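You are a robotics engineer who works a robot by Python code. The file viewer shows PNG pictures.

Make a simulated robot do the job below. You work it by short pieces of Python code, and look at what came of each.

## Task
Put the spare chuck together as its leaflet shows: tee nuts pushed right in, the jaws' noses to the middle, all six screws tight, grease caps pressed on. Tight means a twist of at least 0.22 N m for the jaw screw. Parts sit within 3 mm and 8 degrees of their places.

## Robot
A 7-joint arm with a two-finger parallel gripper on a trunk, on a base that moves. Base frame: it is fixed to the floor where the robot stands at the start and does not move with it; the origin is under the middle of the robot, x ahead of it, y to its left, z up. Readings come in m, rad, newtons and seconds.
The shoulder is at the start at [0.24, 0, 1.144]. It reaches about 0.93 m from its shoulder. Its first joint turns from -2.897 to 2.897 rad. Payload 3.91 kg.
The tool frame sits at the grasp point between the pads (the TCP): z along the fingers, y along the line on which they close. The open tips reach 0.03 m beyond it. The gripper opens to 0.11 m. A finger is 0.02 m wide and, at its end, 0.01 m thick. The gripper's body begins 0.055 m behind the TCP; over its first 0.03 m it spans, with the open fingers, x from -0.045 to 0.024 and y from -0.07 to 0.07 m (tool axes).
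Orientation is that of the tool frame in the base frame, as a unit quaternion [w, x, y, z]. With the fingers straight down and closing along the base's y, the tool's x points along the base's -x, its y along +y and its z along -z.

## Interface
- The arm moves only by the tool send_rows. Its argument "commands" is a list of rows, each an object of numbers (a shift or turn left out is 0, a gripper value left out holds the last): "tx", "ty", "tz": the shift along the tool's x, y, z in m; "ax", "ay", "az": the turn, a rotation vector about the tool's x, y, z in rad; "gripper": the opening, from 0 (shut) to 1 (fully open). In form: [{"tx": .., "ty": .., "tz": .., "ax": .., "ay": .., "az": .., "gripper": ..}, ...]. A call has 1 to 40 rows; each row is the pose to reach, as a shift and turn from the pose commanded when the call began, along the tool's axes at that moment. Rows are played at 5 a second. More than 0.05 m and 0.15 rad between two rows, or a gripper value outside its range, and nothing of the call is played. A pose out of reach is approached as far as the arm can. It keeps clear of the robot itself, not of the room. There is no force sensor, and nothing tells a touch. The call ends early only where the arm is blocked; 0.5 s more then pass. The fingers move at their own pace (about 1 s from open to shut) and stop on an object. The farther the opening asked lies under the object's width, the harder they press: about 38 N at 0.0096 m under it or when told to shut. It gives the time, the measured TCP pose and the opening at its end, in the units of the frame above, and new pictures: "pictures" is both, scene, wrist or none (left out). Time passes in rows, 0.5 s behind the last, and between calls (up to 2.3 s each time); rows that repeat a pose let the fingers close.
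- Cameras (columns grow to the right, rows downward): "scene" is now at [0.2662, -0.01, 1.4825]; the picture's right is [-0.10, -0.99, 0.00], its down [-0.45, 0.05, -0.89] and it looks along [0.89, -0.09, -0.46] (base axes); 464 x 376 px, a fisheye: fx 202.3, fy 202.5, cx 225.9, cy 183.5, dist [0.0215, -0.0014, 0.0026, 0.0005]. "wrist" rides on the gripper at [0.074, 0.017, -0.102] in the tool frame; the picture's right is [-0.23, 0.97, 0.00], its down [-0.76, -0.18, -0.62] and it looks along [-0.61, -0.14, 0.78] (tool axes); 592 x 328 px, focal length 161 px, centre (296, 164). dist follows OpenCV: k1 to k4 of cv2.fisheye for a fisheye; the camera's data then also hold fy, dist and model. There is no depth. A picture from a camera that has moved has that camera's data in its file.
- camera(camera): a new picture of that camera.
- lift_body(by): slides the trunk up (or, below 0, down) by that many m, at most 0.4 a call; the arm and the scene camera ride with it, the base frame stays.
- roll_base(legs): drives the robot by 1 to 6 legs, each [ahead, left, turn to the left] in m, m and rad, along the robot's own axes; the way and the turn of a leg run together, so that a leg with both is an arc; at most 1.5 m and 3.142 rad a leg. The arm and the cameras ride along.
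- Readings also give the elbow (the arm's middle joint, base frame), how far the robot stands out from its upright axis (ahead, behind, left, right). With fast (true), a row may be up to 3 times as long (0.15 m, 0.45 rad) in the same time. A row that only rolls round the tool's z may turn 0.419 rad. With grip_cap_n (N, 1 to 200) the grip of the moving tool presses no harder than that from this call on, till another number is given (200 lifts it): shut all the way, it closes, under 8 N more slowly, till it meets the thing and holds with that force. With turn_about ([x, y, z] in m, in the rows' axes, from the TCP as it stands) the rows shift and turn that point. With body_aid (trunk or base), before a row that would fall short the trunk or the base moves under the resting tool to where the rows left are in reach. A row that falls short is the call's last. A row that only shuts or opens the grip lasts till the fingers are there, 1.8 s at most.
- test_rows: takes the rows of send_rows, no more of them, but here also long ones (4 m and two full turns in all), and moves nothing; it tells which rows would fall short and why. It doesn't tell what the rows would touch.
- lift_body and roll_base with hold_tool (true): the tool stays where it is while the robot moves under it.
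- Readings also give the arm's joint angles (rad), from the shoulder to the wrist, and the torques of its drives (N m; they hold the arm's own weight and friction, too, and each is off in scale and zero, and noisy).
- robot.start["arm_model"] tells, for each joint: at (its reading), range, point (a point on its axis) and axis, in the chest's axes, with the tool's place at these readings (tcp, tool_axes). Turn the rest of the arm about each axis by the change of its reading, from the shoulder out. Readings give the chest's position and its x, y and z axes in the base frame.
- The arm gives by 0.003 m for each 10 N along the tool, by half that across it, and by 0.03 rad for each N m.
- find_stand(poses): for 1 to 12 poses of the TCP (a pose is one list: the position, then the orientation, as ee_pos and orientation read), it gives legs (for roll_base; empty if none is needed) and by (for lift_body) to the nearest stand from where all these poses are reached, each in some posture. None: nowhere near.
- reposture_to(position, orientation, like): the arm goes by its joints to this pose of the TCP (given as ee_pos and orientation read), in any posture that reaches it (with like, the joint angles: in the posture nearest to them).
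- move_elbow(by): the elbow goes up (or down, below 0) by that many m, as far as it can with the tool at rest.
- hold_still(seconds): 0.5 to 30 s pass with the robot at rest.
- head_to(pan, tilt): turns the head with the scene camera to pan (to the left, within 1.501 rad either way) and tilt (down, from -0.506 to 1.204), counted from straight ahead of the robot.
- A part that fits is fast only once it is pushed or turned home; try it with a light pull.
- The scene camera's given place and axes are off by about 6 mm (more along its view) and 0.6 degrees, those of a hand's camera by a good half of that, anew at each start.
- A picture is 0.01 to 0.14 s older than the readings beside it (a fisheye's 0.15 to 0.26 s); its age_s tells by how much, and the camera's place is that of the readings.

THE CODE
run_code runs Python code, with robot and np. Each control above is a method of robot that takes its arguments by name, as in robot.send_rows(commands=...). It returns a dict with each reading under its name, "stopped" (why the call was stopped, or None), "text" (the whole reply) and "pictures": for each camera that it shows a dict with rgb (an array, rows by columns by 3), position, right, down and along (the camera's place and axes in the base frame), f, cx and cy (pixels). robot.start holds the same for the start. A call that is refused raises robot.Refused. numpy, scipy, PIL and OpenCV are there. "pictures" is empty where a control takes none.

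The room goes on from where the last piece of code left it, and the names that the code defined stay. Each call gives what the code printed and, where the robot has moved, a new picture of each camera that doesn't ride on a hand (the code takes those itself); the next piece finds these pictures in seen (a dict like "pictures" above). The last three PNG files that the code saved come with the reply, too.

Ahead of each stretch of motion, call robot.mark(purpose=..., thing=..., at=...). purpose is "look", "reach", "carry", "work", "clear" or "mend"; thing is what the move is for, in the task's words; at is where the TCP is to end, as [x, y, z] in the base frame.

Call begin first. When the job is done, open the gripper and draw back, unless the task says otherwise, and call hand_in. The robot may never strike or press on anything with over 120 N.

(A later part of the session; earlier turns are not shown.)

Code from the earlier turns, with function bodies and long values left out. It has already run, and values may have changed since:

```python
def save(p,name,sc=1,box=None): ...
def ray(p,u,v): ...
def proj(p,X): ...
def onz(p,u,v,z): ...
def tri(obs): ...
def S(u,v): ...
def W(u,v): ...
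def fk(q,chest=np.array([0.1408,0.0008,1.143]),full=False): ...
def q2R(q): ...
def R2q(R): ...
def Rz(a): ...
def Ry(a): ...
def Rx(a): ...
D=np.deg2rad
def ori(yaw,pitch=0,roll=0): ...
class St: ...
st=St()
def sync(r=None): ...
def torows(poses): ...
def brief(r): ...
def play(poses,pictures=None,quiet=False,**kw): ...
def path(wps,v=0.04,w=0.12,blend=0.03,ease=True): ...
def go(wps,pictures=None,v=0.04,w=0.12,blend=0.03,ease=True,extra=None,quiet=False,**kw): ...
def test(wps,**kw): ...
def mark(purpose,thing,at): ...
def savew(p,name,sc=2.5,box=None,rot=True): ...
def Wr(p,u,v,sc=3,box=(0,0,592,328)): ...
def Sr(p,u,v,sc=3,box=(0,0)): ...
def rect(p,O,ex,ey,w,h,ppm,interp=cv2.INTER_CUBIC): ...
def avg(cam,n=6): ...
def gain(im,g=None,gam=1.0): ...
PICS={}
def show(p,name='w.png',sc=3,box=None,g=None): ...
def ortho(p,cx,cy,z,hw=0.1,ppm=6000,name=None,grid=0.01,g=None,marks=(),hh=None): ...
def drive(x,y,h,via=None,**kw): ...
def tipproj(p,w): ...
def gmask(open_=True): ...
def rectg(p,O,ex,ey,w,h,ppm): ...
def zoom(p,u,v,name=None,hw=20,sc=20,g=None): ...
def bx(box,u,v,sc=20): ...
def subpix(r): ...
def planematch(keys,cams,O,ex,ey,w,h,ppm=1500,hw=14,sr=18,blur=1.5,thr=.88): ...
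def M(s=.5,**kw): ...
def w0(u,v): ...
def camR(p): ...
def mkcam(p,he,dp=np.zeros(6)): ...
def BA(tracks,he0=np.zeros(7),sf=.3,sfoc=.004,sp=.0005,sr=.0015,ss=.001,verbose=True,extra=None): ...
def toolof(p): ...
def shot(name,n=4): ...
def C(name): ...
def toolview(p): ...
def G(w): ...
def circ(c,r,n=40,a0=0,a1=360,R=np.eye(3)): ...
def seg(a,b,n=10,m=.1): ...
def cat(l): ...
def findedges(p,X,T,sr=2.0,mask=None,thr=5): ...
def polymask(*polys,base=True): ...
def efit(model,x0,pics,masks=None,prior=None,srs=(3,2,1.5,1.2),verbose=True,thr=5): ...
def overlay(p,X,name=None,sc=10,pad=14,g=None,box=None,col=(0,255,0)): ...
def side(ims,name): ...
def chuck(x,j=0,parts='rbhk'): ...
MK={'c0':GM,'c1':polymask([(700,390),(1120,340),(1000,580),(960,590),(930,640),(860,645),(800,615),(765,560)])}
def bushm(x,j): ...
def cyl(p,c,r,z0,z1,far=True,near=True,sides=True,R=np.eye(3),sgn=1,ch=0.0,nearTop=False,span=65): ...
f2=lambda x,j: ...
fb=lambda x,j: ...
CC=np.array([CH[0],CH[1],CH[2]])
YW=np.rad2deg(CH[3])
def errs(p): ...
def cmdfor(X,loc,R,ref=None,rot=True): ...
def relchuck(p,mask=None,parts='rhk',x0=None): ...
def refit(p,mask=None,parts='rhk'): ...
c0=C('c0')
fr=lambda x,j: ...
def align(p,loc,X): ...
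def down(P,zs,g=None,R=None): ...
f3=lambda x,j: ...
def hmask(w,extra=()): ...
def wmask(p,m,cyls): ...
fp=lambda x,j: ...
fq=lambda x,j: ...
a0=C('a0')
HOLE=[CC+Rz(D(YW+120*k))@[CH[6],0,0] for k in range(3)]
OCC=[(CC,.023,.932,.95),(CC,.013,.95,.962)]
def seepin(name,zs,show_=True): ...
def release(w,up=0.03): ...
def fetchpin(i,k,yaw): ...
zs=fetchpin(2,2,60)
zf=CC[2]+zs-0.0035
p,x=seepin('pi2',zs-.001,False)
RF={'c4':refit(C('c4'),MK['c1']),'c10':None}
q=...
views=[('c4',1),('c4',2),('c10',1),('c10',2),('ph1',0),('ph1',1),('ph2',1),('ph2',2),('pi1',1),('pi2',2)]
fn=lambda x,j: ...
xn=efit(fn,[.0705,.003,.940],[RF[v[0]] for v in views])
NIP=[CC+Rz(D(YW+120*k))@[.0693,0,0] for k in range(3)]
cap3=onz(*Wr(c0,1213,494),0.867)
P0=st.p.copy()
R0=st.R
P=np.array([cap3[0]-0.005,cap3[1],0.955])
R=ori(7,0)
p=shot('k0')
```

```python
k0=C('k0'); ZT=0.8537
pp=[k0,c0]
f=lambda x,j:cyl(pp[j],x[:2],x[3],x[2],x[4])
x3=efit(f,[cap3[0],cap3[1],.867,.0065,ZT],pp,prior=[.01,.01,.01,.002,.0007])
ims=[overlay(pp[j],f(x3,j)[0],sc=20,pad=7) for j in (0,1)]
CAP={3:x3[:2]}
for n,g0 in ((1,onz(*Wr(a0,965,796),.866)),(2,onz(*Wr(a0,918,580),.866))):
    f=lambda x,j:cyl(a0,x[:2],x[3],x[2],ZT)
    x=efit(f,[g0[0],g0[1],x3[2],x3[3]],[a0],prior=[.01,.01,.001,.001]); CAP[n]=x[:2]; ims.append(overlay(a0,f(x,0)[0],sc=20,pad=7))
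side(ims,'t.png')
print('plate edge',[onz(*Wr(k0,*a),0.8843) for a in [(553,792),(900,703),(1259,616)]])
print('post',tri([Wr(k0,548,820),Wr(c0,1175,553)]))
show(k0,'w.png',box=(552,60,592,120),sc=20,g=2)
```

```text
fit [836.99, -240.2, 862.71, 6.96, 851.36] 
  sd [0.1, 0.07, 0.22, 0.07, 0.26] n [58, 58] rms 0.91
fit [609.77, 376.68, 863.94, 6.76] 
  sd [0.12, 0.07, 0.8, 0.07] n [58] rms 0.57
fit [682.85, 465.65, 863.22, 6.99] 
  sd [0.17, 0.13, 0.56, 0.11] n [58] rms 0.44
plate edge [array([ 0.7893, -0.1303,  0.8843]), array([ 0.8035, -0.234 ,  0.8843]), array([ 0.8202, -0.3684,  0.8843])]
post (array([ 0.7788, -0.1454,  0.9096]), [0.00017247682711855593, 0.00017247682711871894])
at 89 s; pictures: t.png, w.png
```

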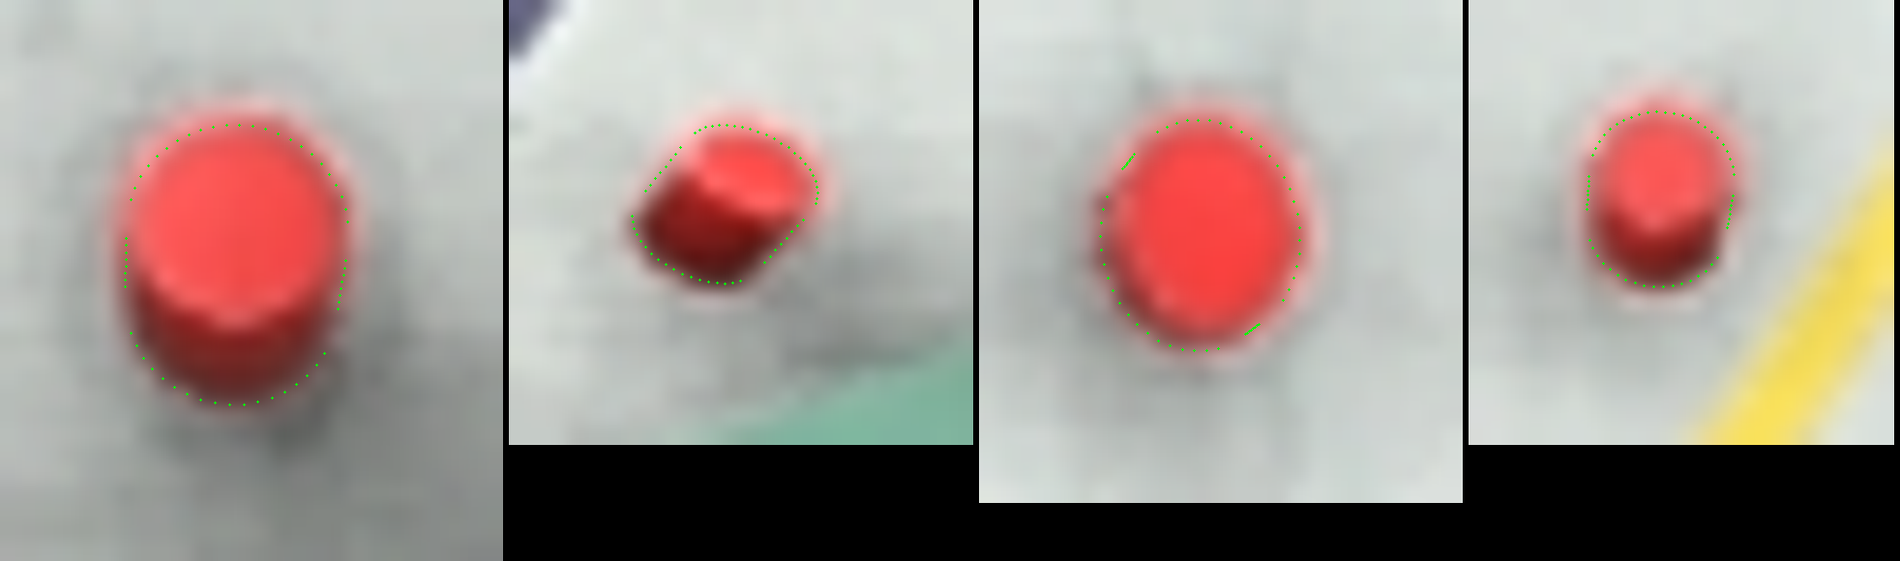

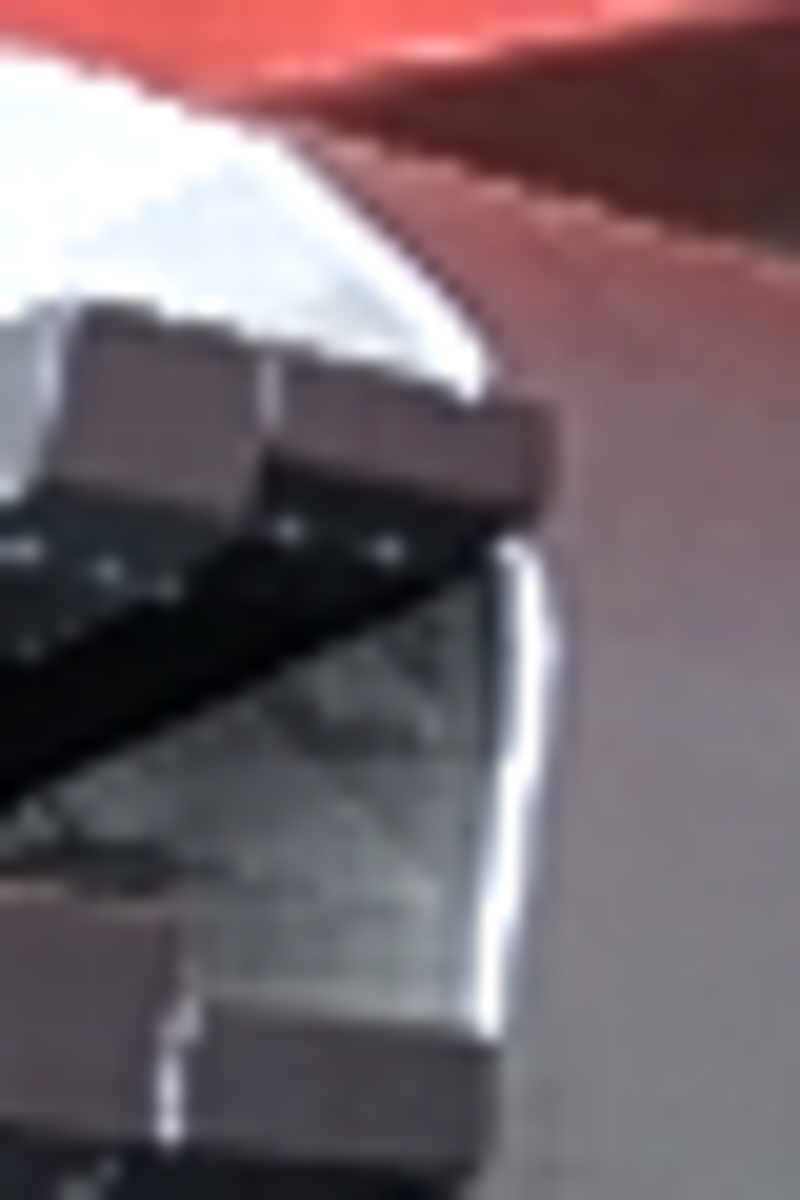

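```python
R=ori(7,0); P=np.array([0.8365,-0.2400,0.8857])-[0.0003,0.0012,0]
mark('reach','grease cap',P)
r=go([(P+[0,0,0.03],R,G(.03)),(P,R,G(.028),0.015)],v=0.025,blend=0.012,extra=[(P,R,0.0)])
p=shot('k1'); show(p,'w2.png',box=(250,90,350,170),sc=10)
assert 0.011<r['grip_width']<0.016
Rt=ori(50,0); T=NIP[2]+[-0.0003,-0.0015,0.032+0.0095+0.008]
mark('carry','grease cap',NIP[2]+[0,0,0.032])
r=go([(P+[0,0,0.07],R,0.0,0.03),(P+[-0.02,0.04,0.125],ori(15,0),0.0),(T+[0,0,0.035],Rt,0.0),(T,Rt,0.0,0.02)],blend=0.04)
p=shot('k2'); show(p,box=(200,40,400,200),sc=6)
```

```text
t 90.6 pos [ 0.8372 -0.24    0.8858] err mm [1.  1.2 0.1] rot err deg [ 0.21  0.24 -0.  ] grip 0.0128 stopped None
   q [1.442, 1.487, -1.573, 1.215, 1.492, -1.545, -0.225] tau [0.48, 14.56, 10.04, 0.13, 0.07, -0.02, -0.04] elbow [0.4834, -0.1748, 1.1054]
k1 tcp(cam) [ 0.8369 -0.2389  0.8854] minus cmd mm [ 0.7  2.3 -0.3] deg [0.05 0.27 0.06]
t 93.7 pos [ 0.7232 -0.0461  0.9822] err mm [0.1 0.5 0.9] rot err deg [0.1  0.05 0.05] grip 0.0128 stopped None
   q [1.696, 1.592, -1.438, 2.073, 1.656, -1.676, -0.367] tau [0.26, 10.55, 10.88, -0.69, 0.07, -0.03, -0.04] elbow [0.3951, -0.1888, 1.145]
k2 tcp(cam) [ 0.7234 -0.0446  0.9811] minus cmd mm [ 0.3  2.  -0.2] deg [0.09 0.01 0.06]
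at 94 s; pictures: scene, w2.png, w.png
```

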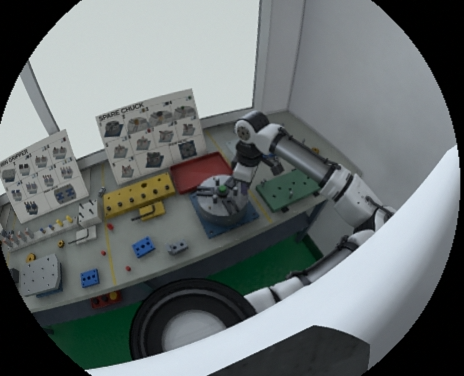

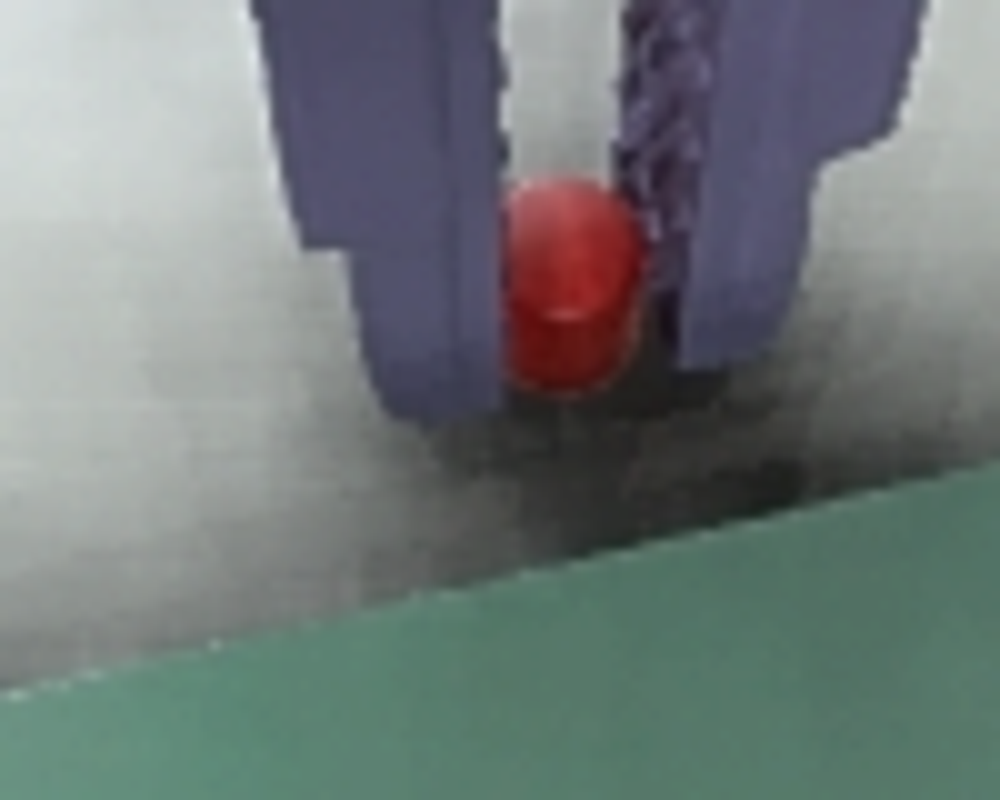

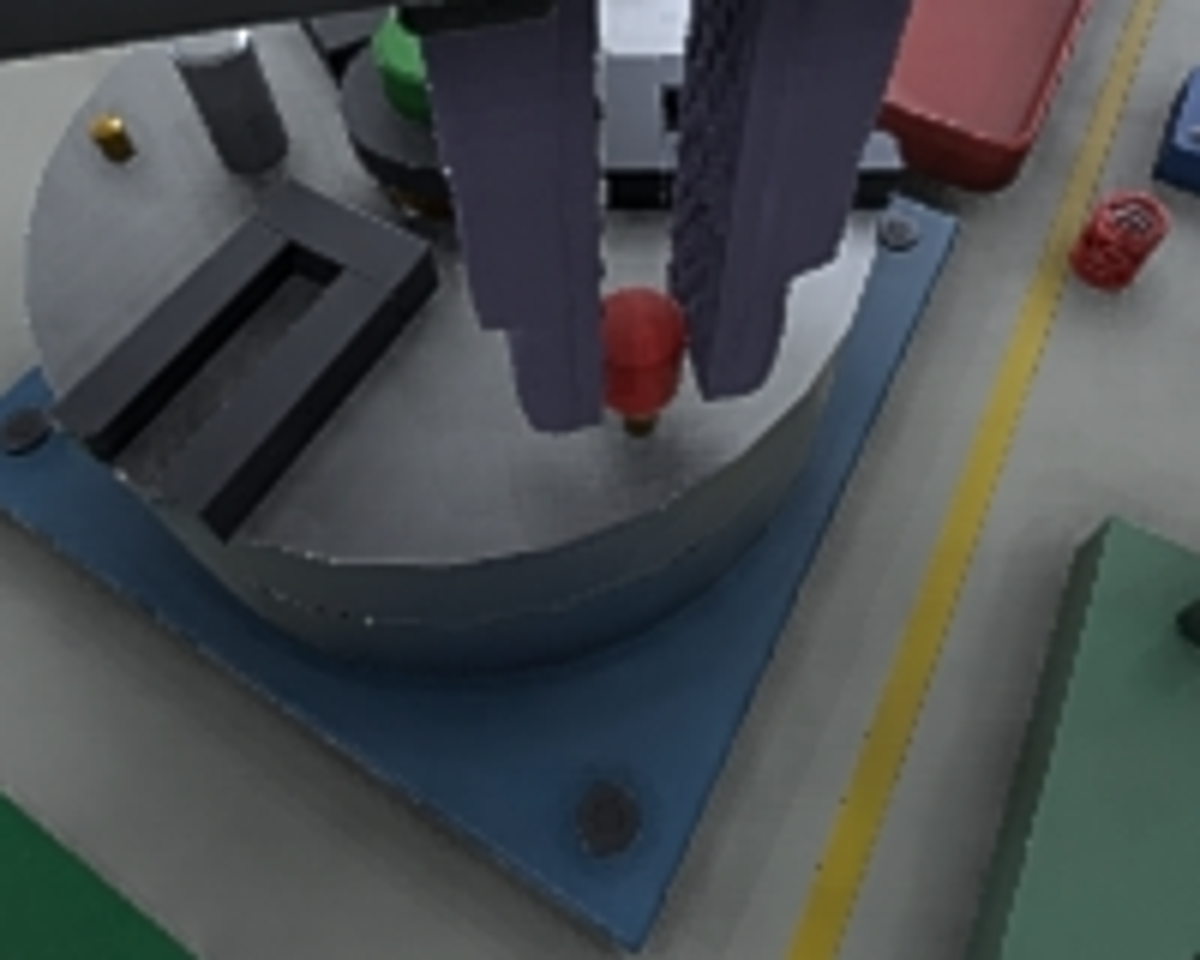

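```python
def seecap(name,zb,k):
    p=C(name); p=refit(p,wmask(p,hmask(.0128,[(.008,.016,.034)]),OCC),'rk'); tv=toolview(p)
    f=lambda x,j:cat([cyl(tv,x[:2],.0066,x[2]-x[3],x[2],span=45,sides=False)])
    x=efit(f,[0,0,zb,.012],[tv],prior=[.01,.0003,.0004,.001])
    sh=np.vstack([f(x,0)[0],(cyl(p,NIP[k][:2],.0027,.941,CC[2],far=False)[0]-p['tcp'])@p['R']])
    overlay(tv,sh,'o.png',sc=20,box=(270,110,320,160),g=2)
    return p,x
zb=PICS['k1']['tcp'][2]-.8537; print(zb)
p,x=seecap('k2',zb,2); align(p,x[:3],NIP[2]);
```

```text
0.031733337620874824
chuck seen minus model mm [ 0.82  0.61 -1.33] deg 0.16
   true tcp [ 0.7224 -0.0451  0.9824] minus cmd mm [-0.72  1.47  1.12]
fit [1.25, 0.1, 31.7, 13.36] 
  sd [0.22, 0.09, 0.39, 0.21] n [42] rms 1.02
shift mm [1.91 0.87]
at 94 s; pictures: o.png
```

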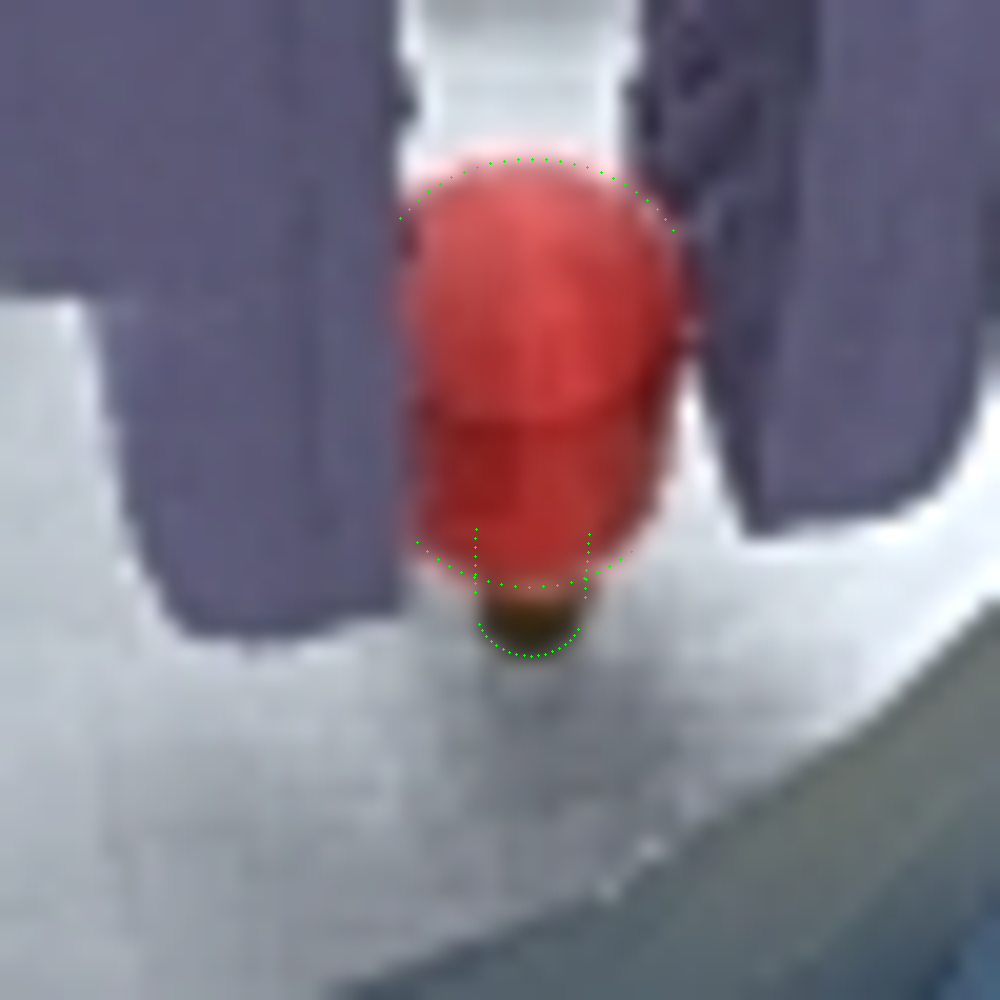

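```python
P=st.p+align(p,x[:3],NIP[2]); zf=CC[2]+zb-0.004
mark('work','grease cap',[P[0],P[1],CC[2]+zb])
r=play(down(P,list(np.linspace(0.979,zf,7)),0.))
shot('k3'); p,x2=seecap('k3',zb,2); print('rim above face mm',(p['tcp'][2]-zb-CC[2])*1e3); align(p,x2[:3],NIP[2]);
```

```text
shift mm [1.91 0.87]
t 95.2 pos [ 0.7249 -0.0462  0.9642] err mm [-0.1 -0.5  4.7] rot err deg [ 0.05 -0.1   0.05] grip 0.013 stopped None
   q [1.689, 1.567, -1.471, 2.075, 1.616, -1.658, -0.363] tau [-0.5, 8.34, 6.37, -0.08, 0.05, 0.97, -0.06] elbow [0.3939, -0.1916, 1.1325]
k3 tcp(cam) [ 0.725  -0.045   0.9648] minus cmd mm [0.  0.7 5.3] deg [0.04 0.06 0.01]
chuck seen minus model mm [ 0.06 -1.15  0.53] deg -0.05
   true tcp [ 0.725  -0.0439  0.9642] minus cmd mm [0.03 1.8  4.74]
fit [1.23, 0.35, 31.71, 13.77] 
  sd [0.2, 0.1, 0.39, 0.18] n [42] rms 0.85
rim above face mm 0.7377969906681159
shift mm [-0.55 -0.48]
at 95 s; pictures: scene, o.png
```

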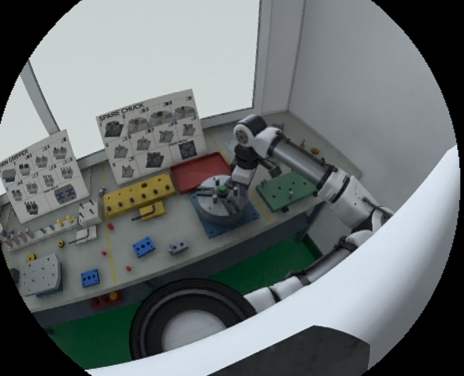

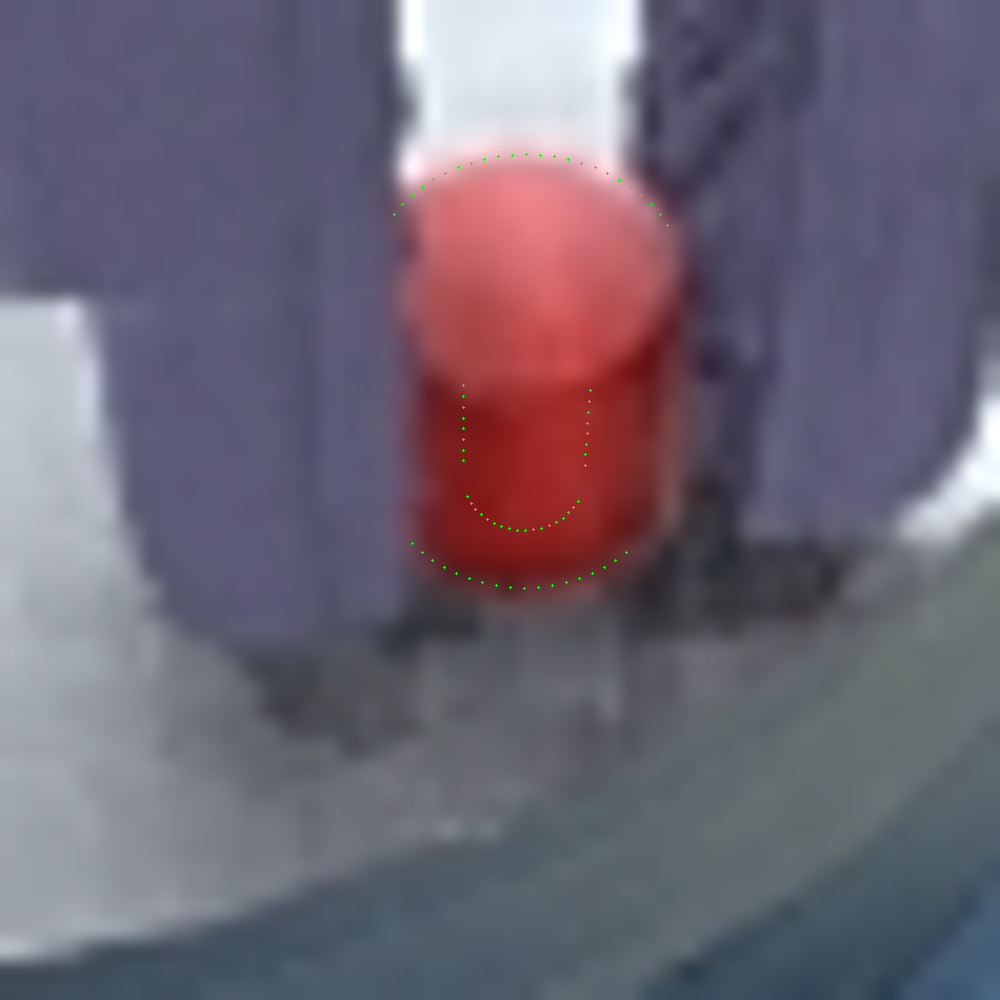

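```python
P=st.p.copy()
mark('clear','grease cap',[P[0],P[1],0.982])
r=play([(np.r_[P[:2],0.9625],st.R,G(.024)),(np.r_[P[:2],0.967],st.R,G(.024)),(np.r_[P[:2],0.981],st.R,G(.024))])
p=shot('k4'); p=refit(p,wmask(p,hmask(.024),OCC),'rk')
Xc=cyl(p,NIP[2][:2],.0066,CC[2]+.013,CC[2],nearTop=True)[0]
overlay(p,Xc,'o.png',sc=20,pad=14,g=2);
```

```text
t 97.0 pos [ 0.726  -0.0457  0.9825] err mm [1.  0.  1.5] rot err deg [ 0.1  -0.21  0.05] grip 0.0238 stopped None
   q [1.688, 1.585, -1.445, 2.072, 1.642, -1.67, -0.361] tau [-0.08, 10.18, 10.5, -0.8, 0.02, -0.07, -0.08] elbow [0.3961, -0.1902, 1.1476]
k4 tcp(cam) [ 0.7255 -0.0442  0.9818] minus cmd mm [0.5 1.6 0.8] deg [-0.02 -0.18 -0.1 ]
chuck seen minus model mm [-0.01 -0.58 -0.28] deg 0.03
   true tcp [ 0.7255 -0.0436  0.9821] minus cmd mm [0.52 2.15 1.06]
at 97 s; pictures: scene, o.png
```

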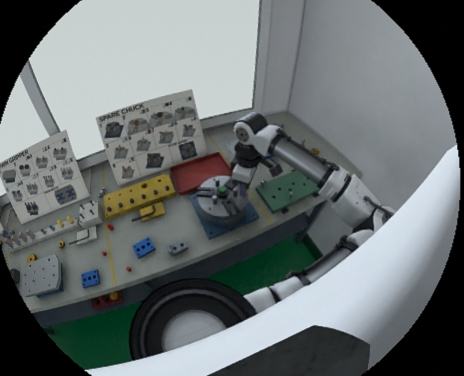

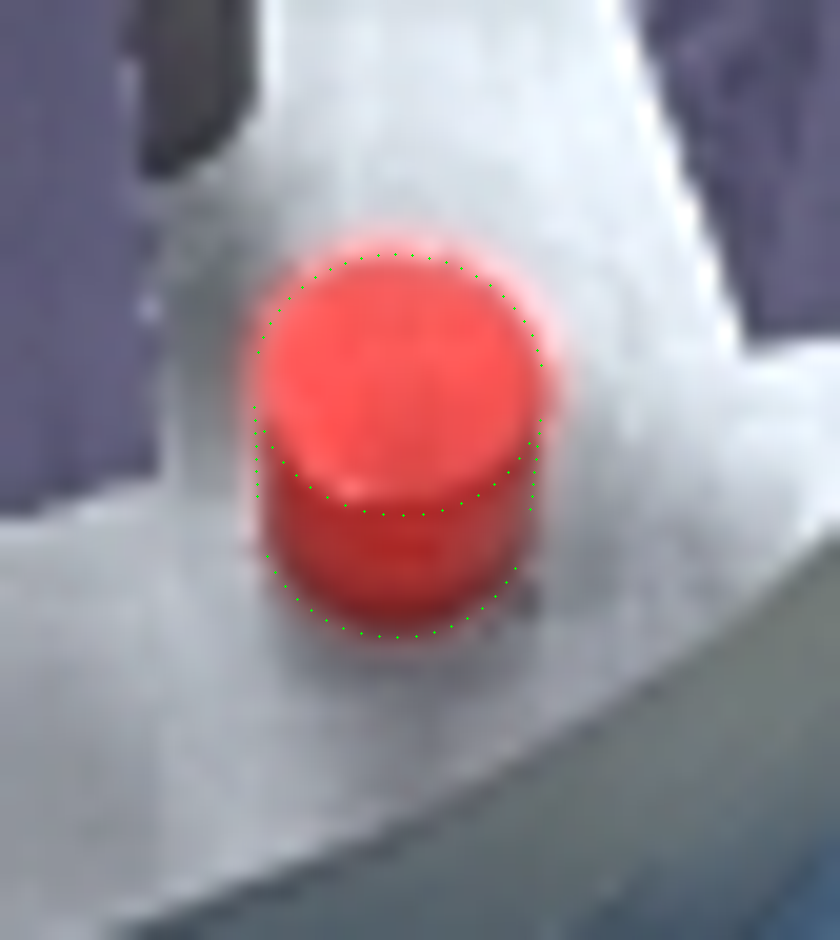

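```python
k4=p
P=st.p+align(p,[0,0,0.03],NIP[2])
mark('work','grease cap',[P[0],P[1],0.975])
r=play([(np.r_[P[:2],0.981],st.R,0.0)]+down(P,[0.977,0.973,0.970,0.967],0.))
p=shot('k5'); p=refit(p,wmask(p,hmask(.0,[(.008,.016,.045)]),OCC),'rk'); print('tips above face',(p['tcp'][2]-.03-CC[2])*1e3)
i1=overlay(p,Xc,sc=20,pad=14,g=2)
side([i1],'o.png')
```

```text
shift mm [-2.23 -1.51]
t 98.2 pos [ 0.7239 -0.0478  0.9705] err mm [ 1.1 -0.6  3.5] rot err deg [-0.16 -0.2  -0.05] grip 0.0001 stopped None
   q [1.698, 1.569, -1.464, 2.08, 1.618, -1.662, -0.365] tau [-0.79, 8.11, 5.87, 0.15, 0.2, 0.44, -0.02] elbow [0.3942, -0.19, 1.141]
k5 tcp(cam) [ 0.7239 -0.0465  0.9722] minus cmd mm [1.2 0.7 5.2] deg [-0.12 -0.25 -0.05]
chuck seen minus model mm [ 0.77 -0.82 -0.07] deg 0.04
   true tcp [ 0.7231 -0.0457  0.9722] minus cmd mm [0.35 1.58 5.24]
tips above face 10.472945242072207
at 98 s; pictures: scene, o.png
```

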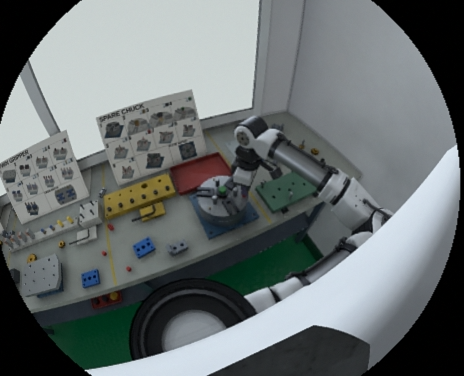

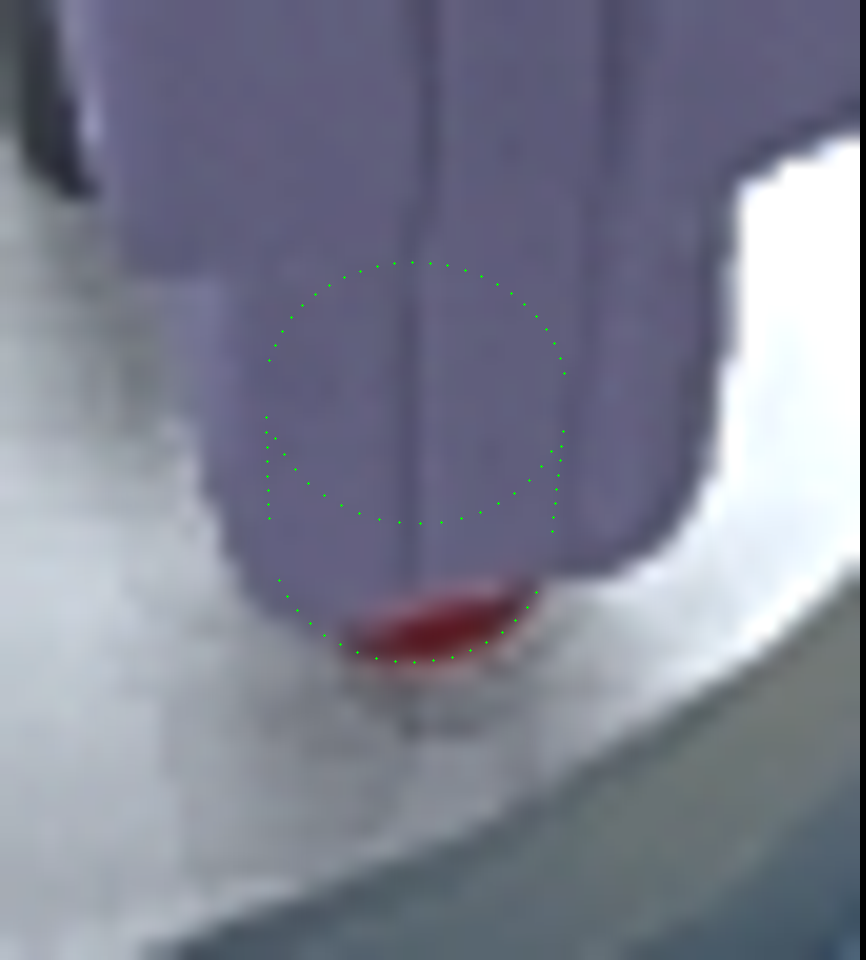

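```python
r=play(down(st.p,[0.964,0.9625],0.))
p=shot('k6'); p=refit(p,wmask(p,hmask(.0,[(.008,.016,.045)]),OCC),'rk')
mark('clear','grease cap',[st.p[0],st.p[1],1.01])
r=play(down(st.p,[0.972],0.)+down(st.p,[0.985,0.995],G(.028)))
p=shot('k7'); k7=p=refit(p,wmask(p,hmask(.028),OCC),'rk')
side([overlay(q,Xc,sc=20,pad=10,g=2) for q in (k4,k7)],'o.png')
```

```text
t 99.0 pos [ 0.7238 -0.0478  0.9704] err mm [ 1.  -0.6  7.9] rot err deg [-0.07 -0.66  0.05] grip 0.0001 stopped None
   q [1.7, 1.566, -1.464, 2.08, 1.614, -1.66, -0.367] tau [0.97, 6.7, 0.95, -0.11, -0.09, 0.12, -0.06] elbow [0.3915, -0.1915, 1.1376]
k6 tcp(cam) [ 0.7233 -0.0458  0.972 ] minus cmd mm [0.6 1.4 9.5] deg [-0.11 -0.45  0.01]
chuck seen minus model mm [ 0.19 -0.14 -0.09] deg 0.08
   true tcp [ 0.723  -0.0456  0.9721] minus cmd mm [0.28 1.61 9.58]
t 100.2 pos [ 0.7231 -0.0461  0.9957] err mm [0.3 1.1 0.7] rot err deg [ 0.15 -0.06 -0.1 ] grip 0.028 stopped None
   q [1.691, 1.59, -1.412, 2.068, 1.665, -1.7, -0.367] tau [0.9, 9.83, 10.24, -0.53, 0.02, 0.11, -0.03] elbow [0.3965, -0.1904, 1.15]
k7 tcp(cam) [ 0.7248 -0.0458  0.9957] minus cmd mm [2.  1.4 0.7] deg [ 0.   -0.16 -0.08]
chuck seen minus model mm [ 1.56 -0.33  0.29] deg 0.09
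   true tcp [ 0.7231 -0.0454  0.9954] minus cmd mm [0.36 1.81 0.39]
at 100 s; pictures: scene, o.png
```

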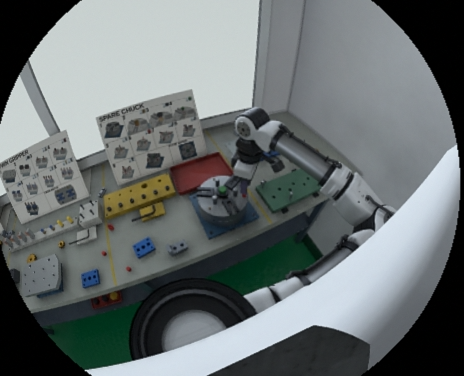

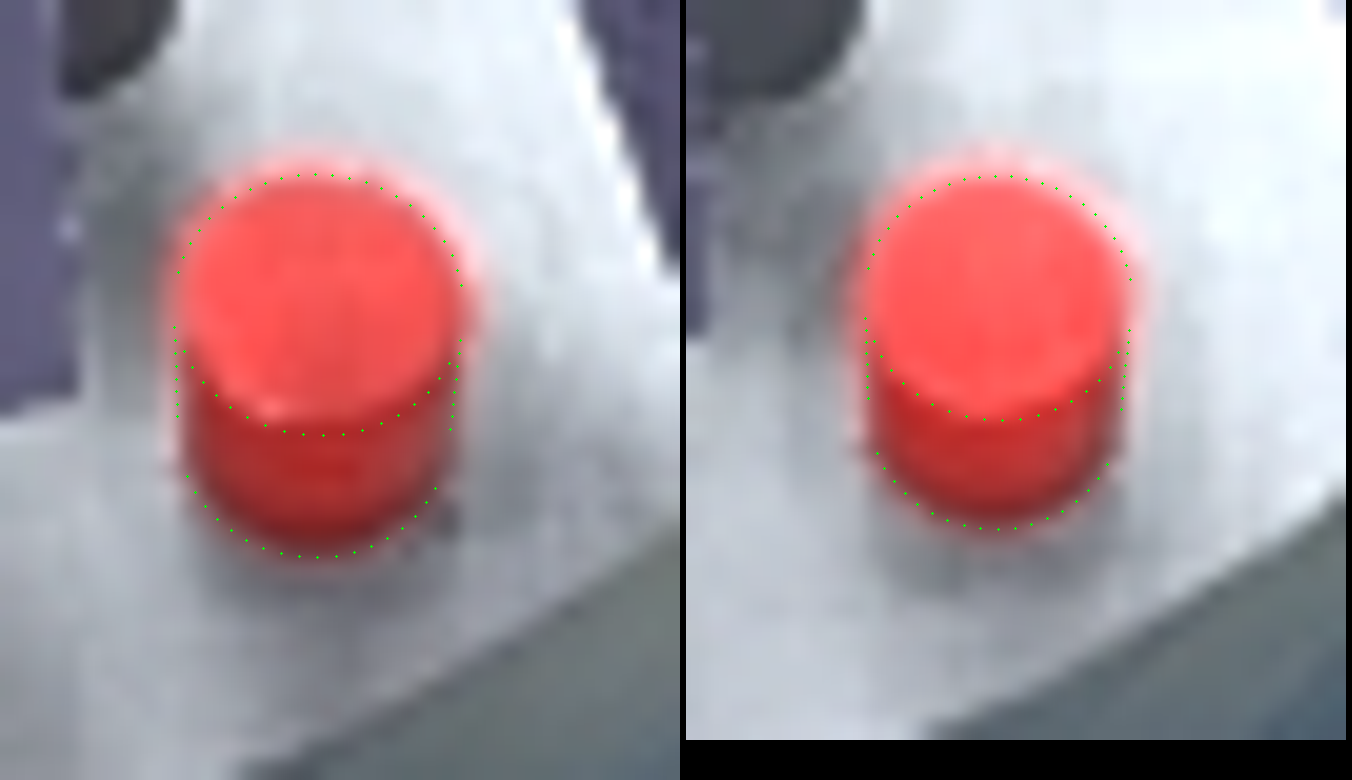

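```python
def fetchcap(n,k,yp,yaw):
    P0=st.p.copy(); R0=st.R
    R=ori(yp,0); P=np.r_[CAP[n],0.8857]+[0.0003,0.0,0]
    mark('reach','grease cap',P)
    r=go([(np.r_[P0[:2],1.03],R0,G(.028),0.03),(P+[0.01,-0.05,0.11],R,G(.03)),(P+[0,0,0.035],R,G(.03),0.03),(P,R,G(.028),0.015)],blend=0.04,extra=[(P,R,0.0)])
    p=shot('kg%d'%n); zb=p['tcp'][2]-.8537
    assert 0.011<r['grip_width']<0.016
    Rt=ori(yaw,0); T=NIP[k]+[0,-0.0005,zb+0.0095+0.007]
    mark('carry','grease cap',NIP[k]+[0,0,zb])
    r=go([(P+[0,0,0.06],R,0.0,0.03),(P+[0.02,-0.06,0.135],ori(yp+(yaw-yp)*.25,0),0.0),(T+[0,0,0.045],Rt,0.0),(T,Rt,0.0,0.02)],blend=0.04)
    shot('kh%d'%n); return zb
OCC.append((NIP[2],.008,.932,.946))
test([((0.72,-0.045,1.03),st.R,G(.028)),(np.r_[CAP[1],0.99],ori(15,0),G(.03)),(np.r_[CAP[1],0.8857],ori(15,0),G(.03))])
zb=fetchcap(1,1,15,-40)
p,x=seecap('kh1',zb,1); align(p,x[:3],NIP[1]); show(p,box=(200,40,400,200),sc=5)
```

```text
every row is in reach
t 105.1 pos [0.6102 0.3773 0.8867] err mm [0.1 0.6 1. ] rot err deg [0.1  0.13 0.06] grip 0.0128 stopped None
   q [0.592, 1.74, -1.81, 2.393, 1.511, -1.281, 1.648] tau [0.44, 8.88, 8.78, -0.1, 0.08, 0.03, -0.04] elbow [0.6893, 0.0419, 1.1947]
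kg1 tcp(cam) [0.6112 0.3764 0.8861] minus cmd mm [ 1.1 -0.3  0.4] deg [0.15 0.09 0.14]
t 108.5 pos [0.7087 0.074  0.9817] err mm [0.7 0.5 1. ] rot err deg [ 0.07 -0.15  0.23] grip 0.0128 stopped None
   q [1.548, 1.782, -1.532, 2.279, 1.758, -1.461, 1.541] tau [0.88, 8.75, 9.88, -1.28, 0.1, 0.12, -0.08] elbow [0.4448, -0.1718, 1.221]
kh1 tcp(cam) [0.7094 0.0735 0.9806] minus cmd mm [ 1.3  0.  -0. ] deg [ 0.14 -0.1   0.19]
chuck seen minus model mm [ 1.26  1.63 -0.22] deg 0.08
   true tcp [0.7082 0.0719 0.9808] minus cmd mm [ 0.13 -1.55  0.19]
fit [0.38, 0.23, 32.45, 13.19] 
  sd [0.2, 0.1, 0.39, 0.18] n [42] rms 0.8
shift mm [-0.04  1.56]
at 109 s; pictures: scene, o.png, w.png
```

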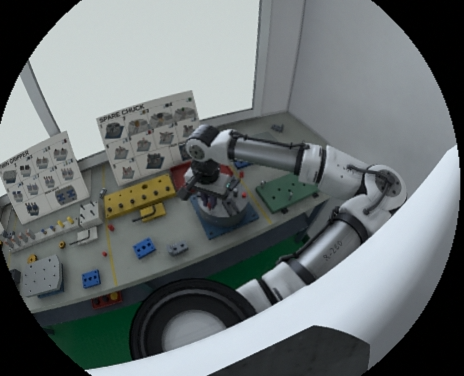

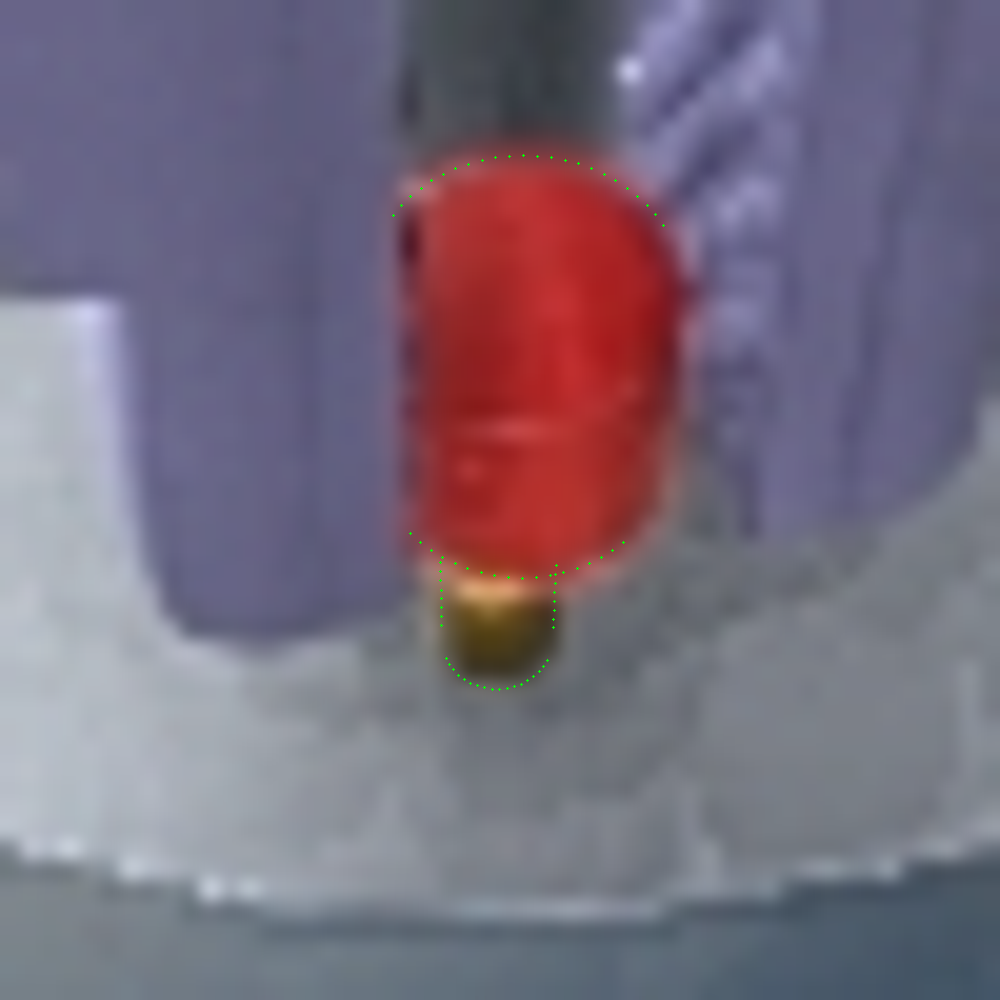

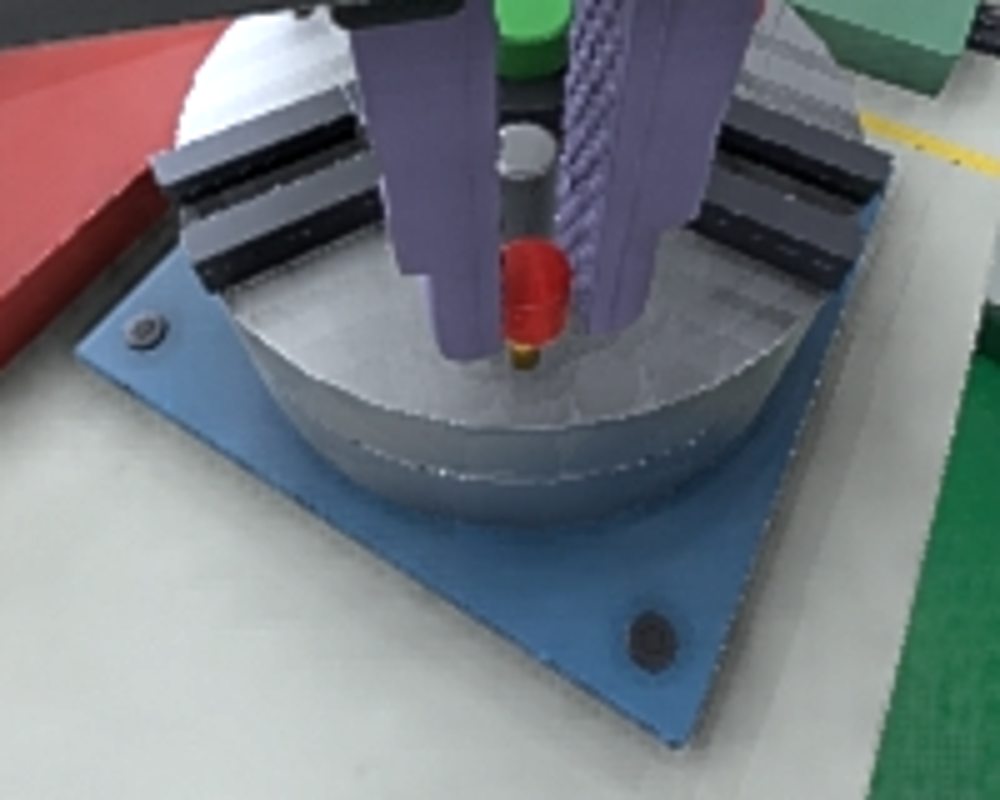

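```python
P=st.p+align(p,[x[0],0.0001,x[2]],NIP[1]); zf=CC[2]+zb
r=play(down(P,list(np.linspace(0.979,zf,5)),0.))
shot('ki1'); p,x2=seecap('ki1',zb,1); print('rim above face mm',(p['tcp'][2]-zb-CC[2])*1e3); align(p,x2[:3],NIP[1]);
```

```text
shift mm [0.04 1.65]
t 109.9 pos [0.7094 0.0749 0.9635] err mm [ 1.3 -0.2 -0.7] rot err deg [-0.08 -0.22  0.23] grip 0.0128 stopped None
   q [1.536, 1.763, -1.573, 2.283, 1.714, -1.445, 1.557] tau [-1.15, 8.32, 9.22, -0.58, 0.38, 0.82, -0.01] elbow [0.4491, -0.1743, 1.2099]
ki1 tcp(cam) [0.7096 0.0749 0.9648] minus cmd mm [ 1.5 -0.3  0.6] deg [ 0.08 -0.09  0.19]
chuck seen minus model mm [ 1.    1.41 -0.56] deg 0.08
   true tcp [0.7086 0.0735 0.9654] minus cmd mm [ 0.54 -1.6   1.19]
fit [0.46, 0.02, 32.41, 12.83] 
  sd [0.2, 0.09, 0.39, 0.17] n [42] rms 0.58
rim above face mm 1.1916978069422823
shift mm [-0.29  0.1 ]
at 110 s; pictures: scene, o.png
```

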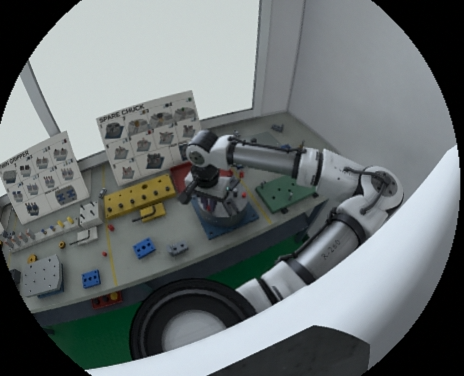

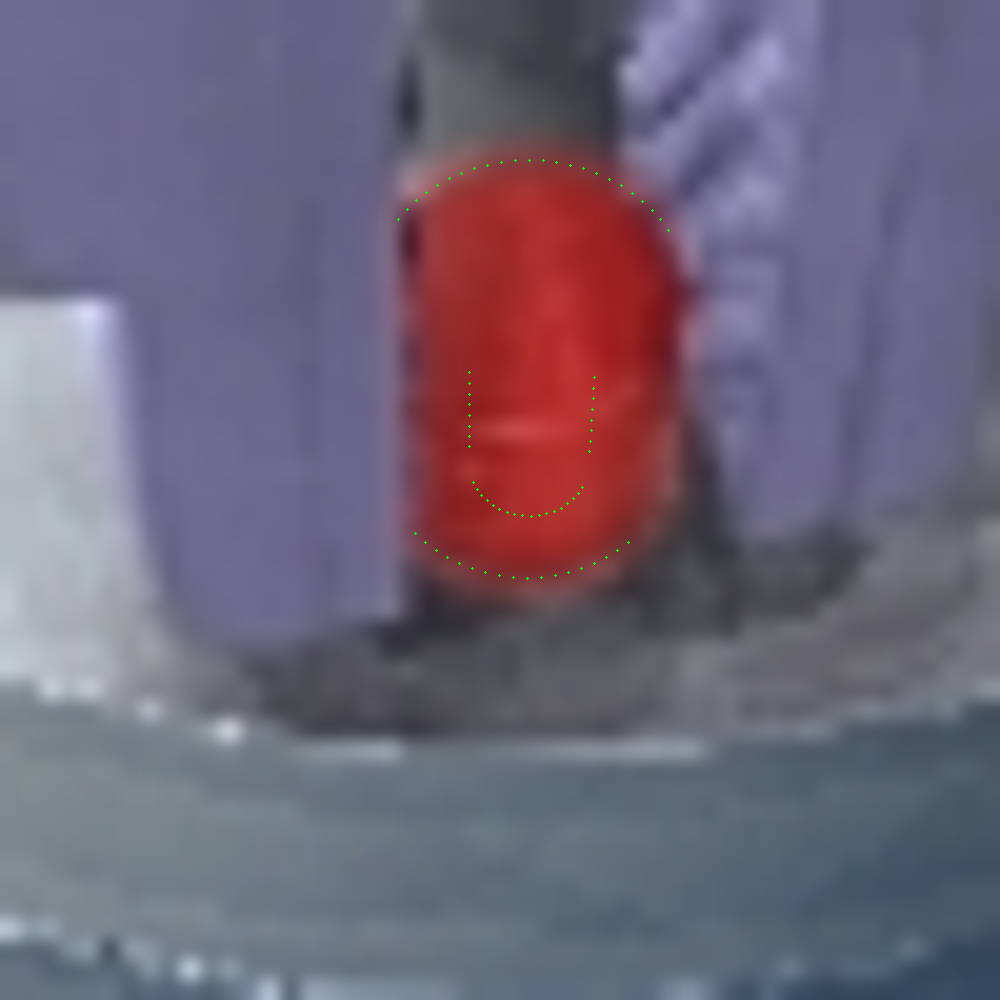

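```python
def presscap(k,n):
    P=st.p.copy()
    mark('work','grease cap',[P[0],P[1],0.972])
    r=play(down(P,[P[2]+.0005,0.971,0.981],G(.021))+down(P,[0.981],0.)+down(P,[0.976,0.971,0.967,0.9635],0.))
    p=shot('kp%d'%n); p=refit(p,wmask(p,hmask(.0,[(.008,.016,.045)]),OCC),'rk'); print('pressed tcp z',p['tcp'][2])
    mark('clear','grease cap',[P[0],P[1],0.997])
    r=play(down(P,[0.973],0.)+down(P,[0.987,0.997],G(.028)),quiet=True)
    p=shot('kc%d'%n); p=refit(p,wmask(p,hmask(.028),OCC),'rk')
    overlay(p,cyl(p,NIP[k][:2],.0066,CC[2]+.013,CC[2],nearTop=True)[0],'t.png',sc=20,pad=10,g=2)
    OCC.append((NIP[k],.008,.932,.946))
presscap(1,1)
```

```text
t 112.9 pos [0.7095 0.075  0.9716] err mm [ 1.4 -0.1  8.1] rot err deg [-0.16 -0.43  0.23] grip 0.0 stopped None
   q [1.538, 1.772, -1.564, 2.283, 1.723, -1.443, 1.555] tau [0.19, 6.45, 1.24, -0.21, 0.0, 0.43, -0.07] elbow [0.4461, -0.1707, 1.2136]
kp1 tcp(cam) [0.7094 0.074  0.9713] minus cmd mm [ 1.3 -1.1  7.8] deg [ 0.01 -0.3   0.16]
chuck seen minus model mm [ 1.09  0.22 -0.54] deg 0.12
   true tcp [0.7084 0.0739 0.9719] minus cmd mm [ 0.33 -1.23  8.38]
pressed tcp z 0.9718763217963969
kc1 tcp(cam) [0.7085 0.0748 0.9975] minus cmd mm [ 0.4 -0.3  0.5] deg [0.1  0.01 0.21]
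chuck seen minus model mm [0.59 0.76 0.01] deg 0.04
   true tcp [0.7079 0.0741 0.9975] minus cmd mm [-0.15 -1.02  0.47]
at 114 s; pictures: scene, t.png
```

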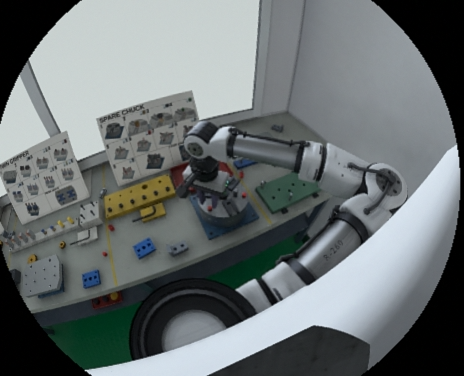

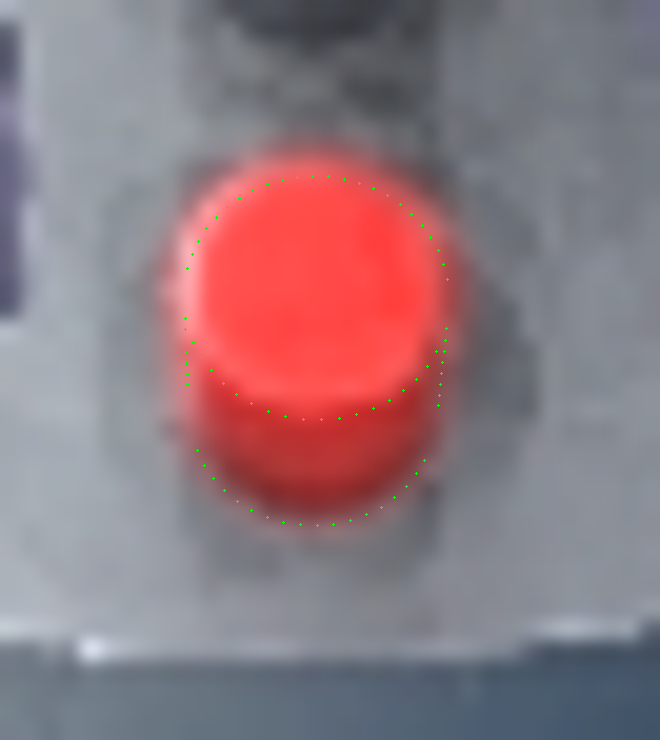

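```python
zb=fetchcap(2,0,15,7)
p,x=seecap('kh2',zb,0); align(p,x[:3],NIP[0]); show(p,sc=3)
```

```text
t 118.0 pos [0.6848 0.4664 0.8863] err mm [1.6 0.7 0.6] rot err deg [0.1  0.13 0.06] grip 0.0127 stopped None
   q [0.368, 1.682, -1.784, 2.019, 1.58, -1.33, 1.496] tau [0.62, 10.93, 10.61, -0.7, 0.09, 0.01, -0.06] elbow [0.7138, 0.1152, 1.1759]
kg2 tcp(cam) [0.6846 0.4665 0.885 ] minus cmd mm [ 1.5  0.8 -0.7] deg [0.03 0.16 0.14]
t 122.0 pos [0.8189 0.0282 0.9787] err mm [ 0.1  1.  -0.9] rot err deg [ 0.12 -0.11  0.11] grip 0.0127 stopped None
   q [1.365, 1.674, -1.55, 1.876, 1.676, -1.557, 0.511] tau [0.93, 11.23, 11.48, -0.82, 0.1, -0.03, -0.07] elbow [0.5101, -0.1567, 1.1842]
kh2 tcp(cam) [0.8197 0.0277 0.9782] minus cmd mm [ 0.9  0.5 -1.3] deg [ 0.04 -0.04  0.16]
chuck seen minus model mm [ 1.8  -0.32 -0.35] deg 0.12
   true tcp [0.818  0.0279 0.9786] minus cmd mm [-0.85  0.7  -0.95]
fit [1.68, 0.44, 31.31, 13.93] 
  sd [0.2, 0.09, 0.39, 0.18] n [39] rms 0.69
shift mm [ 2.55 -0.45]
at 122 s; pictures: scene, o.png, w.png
```

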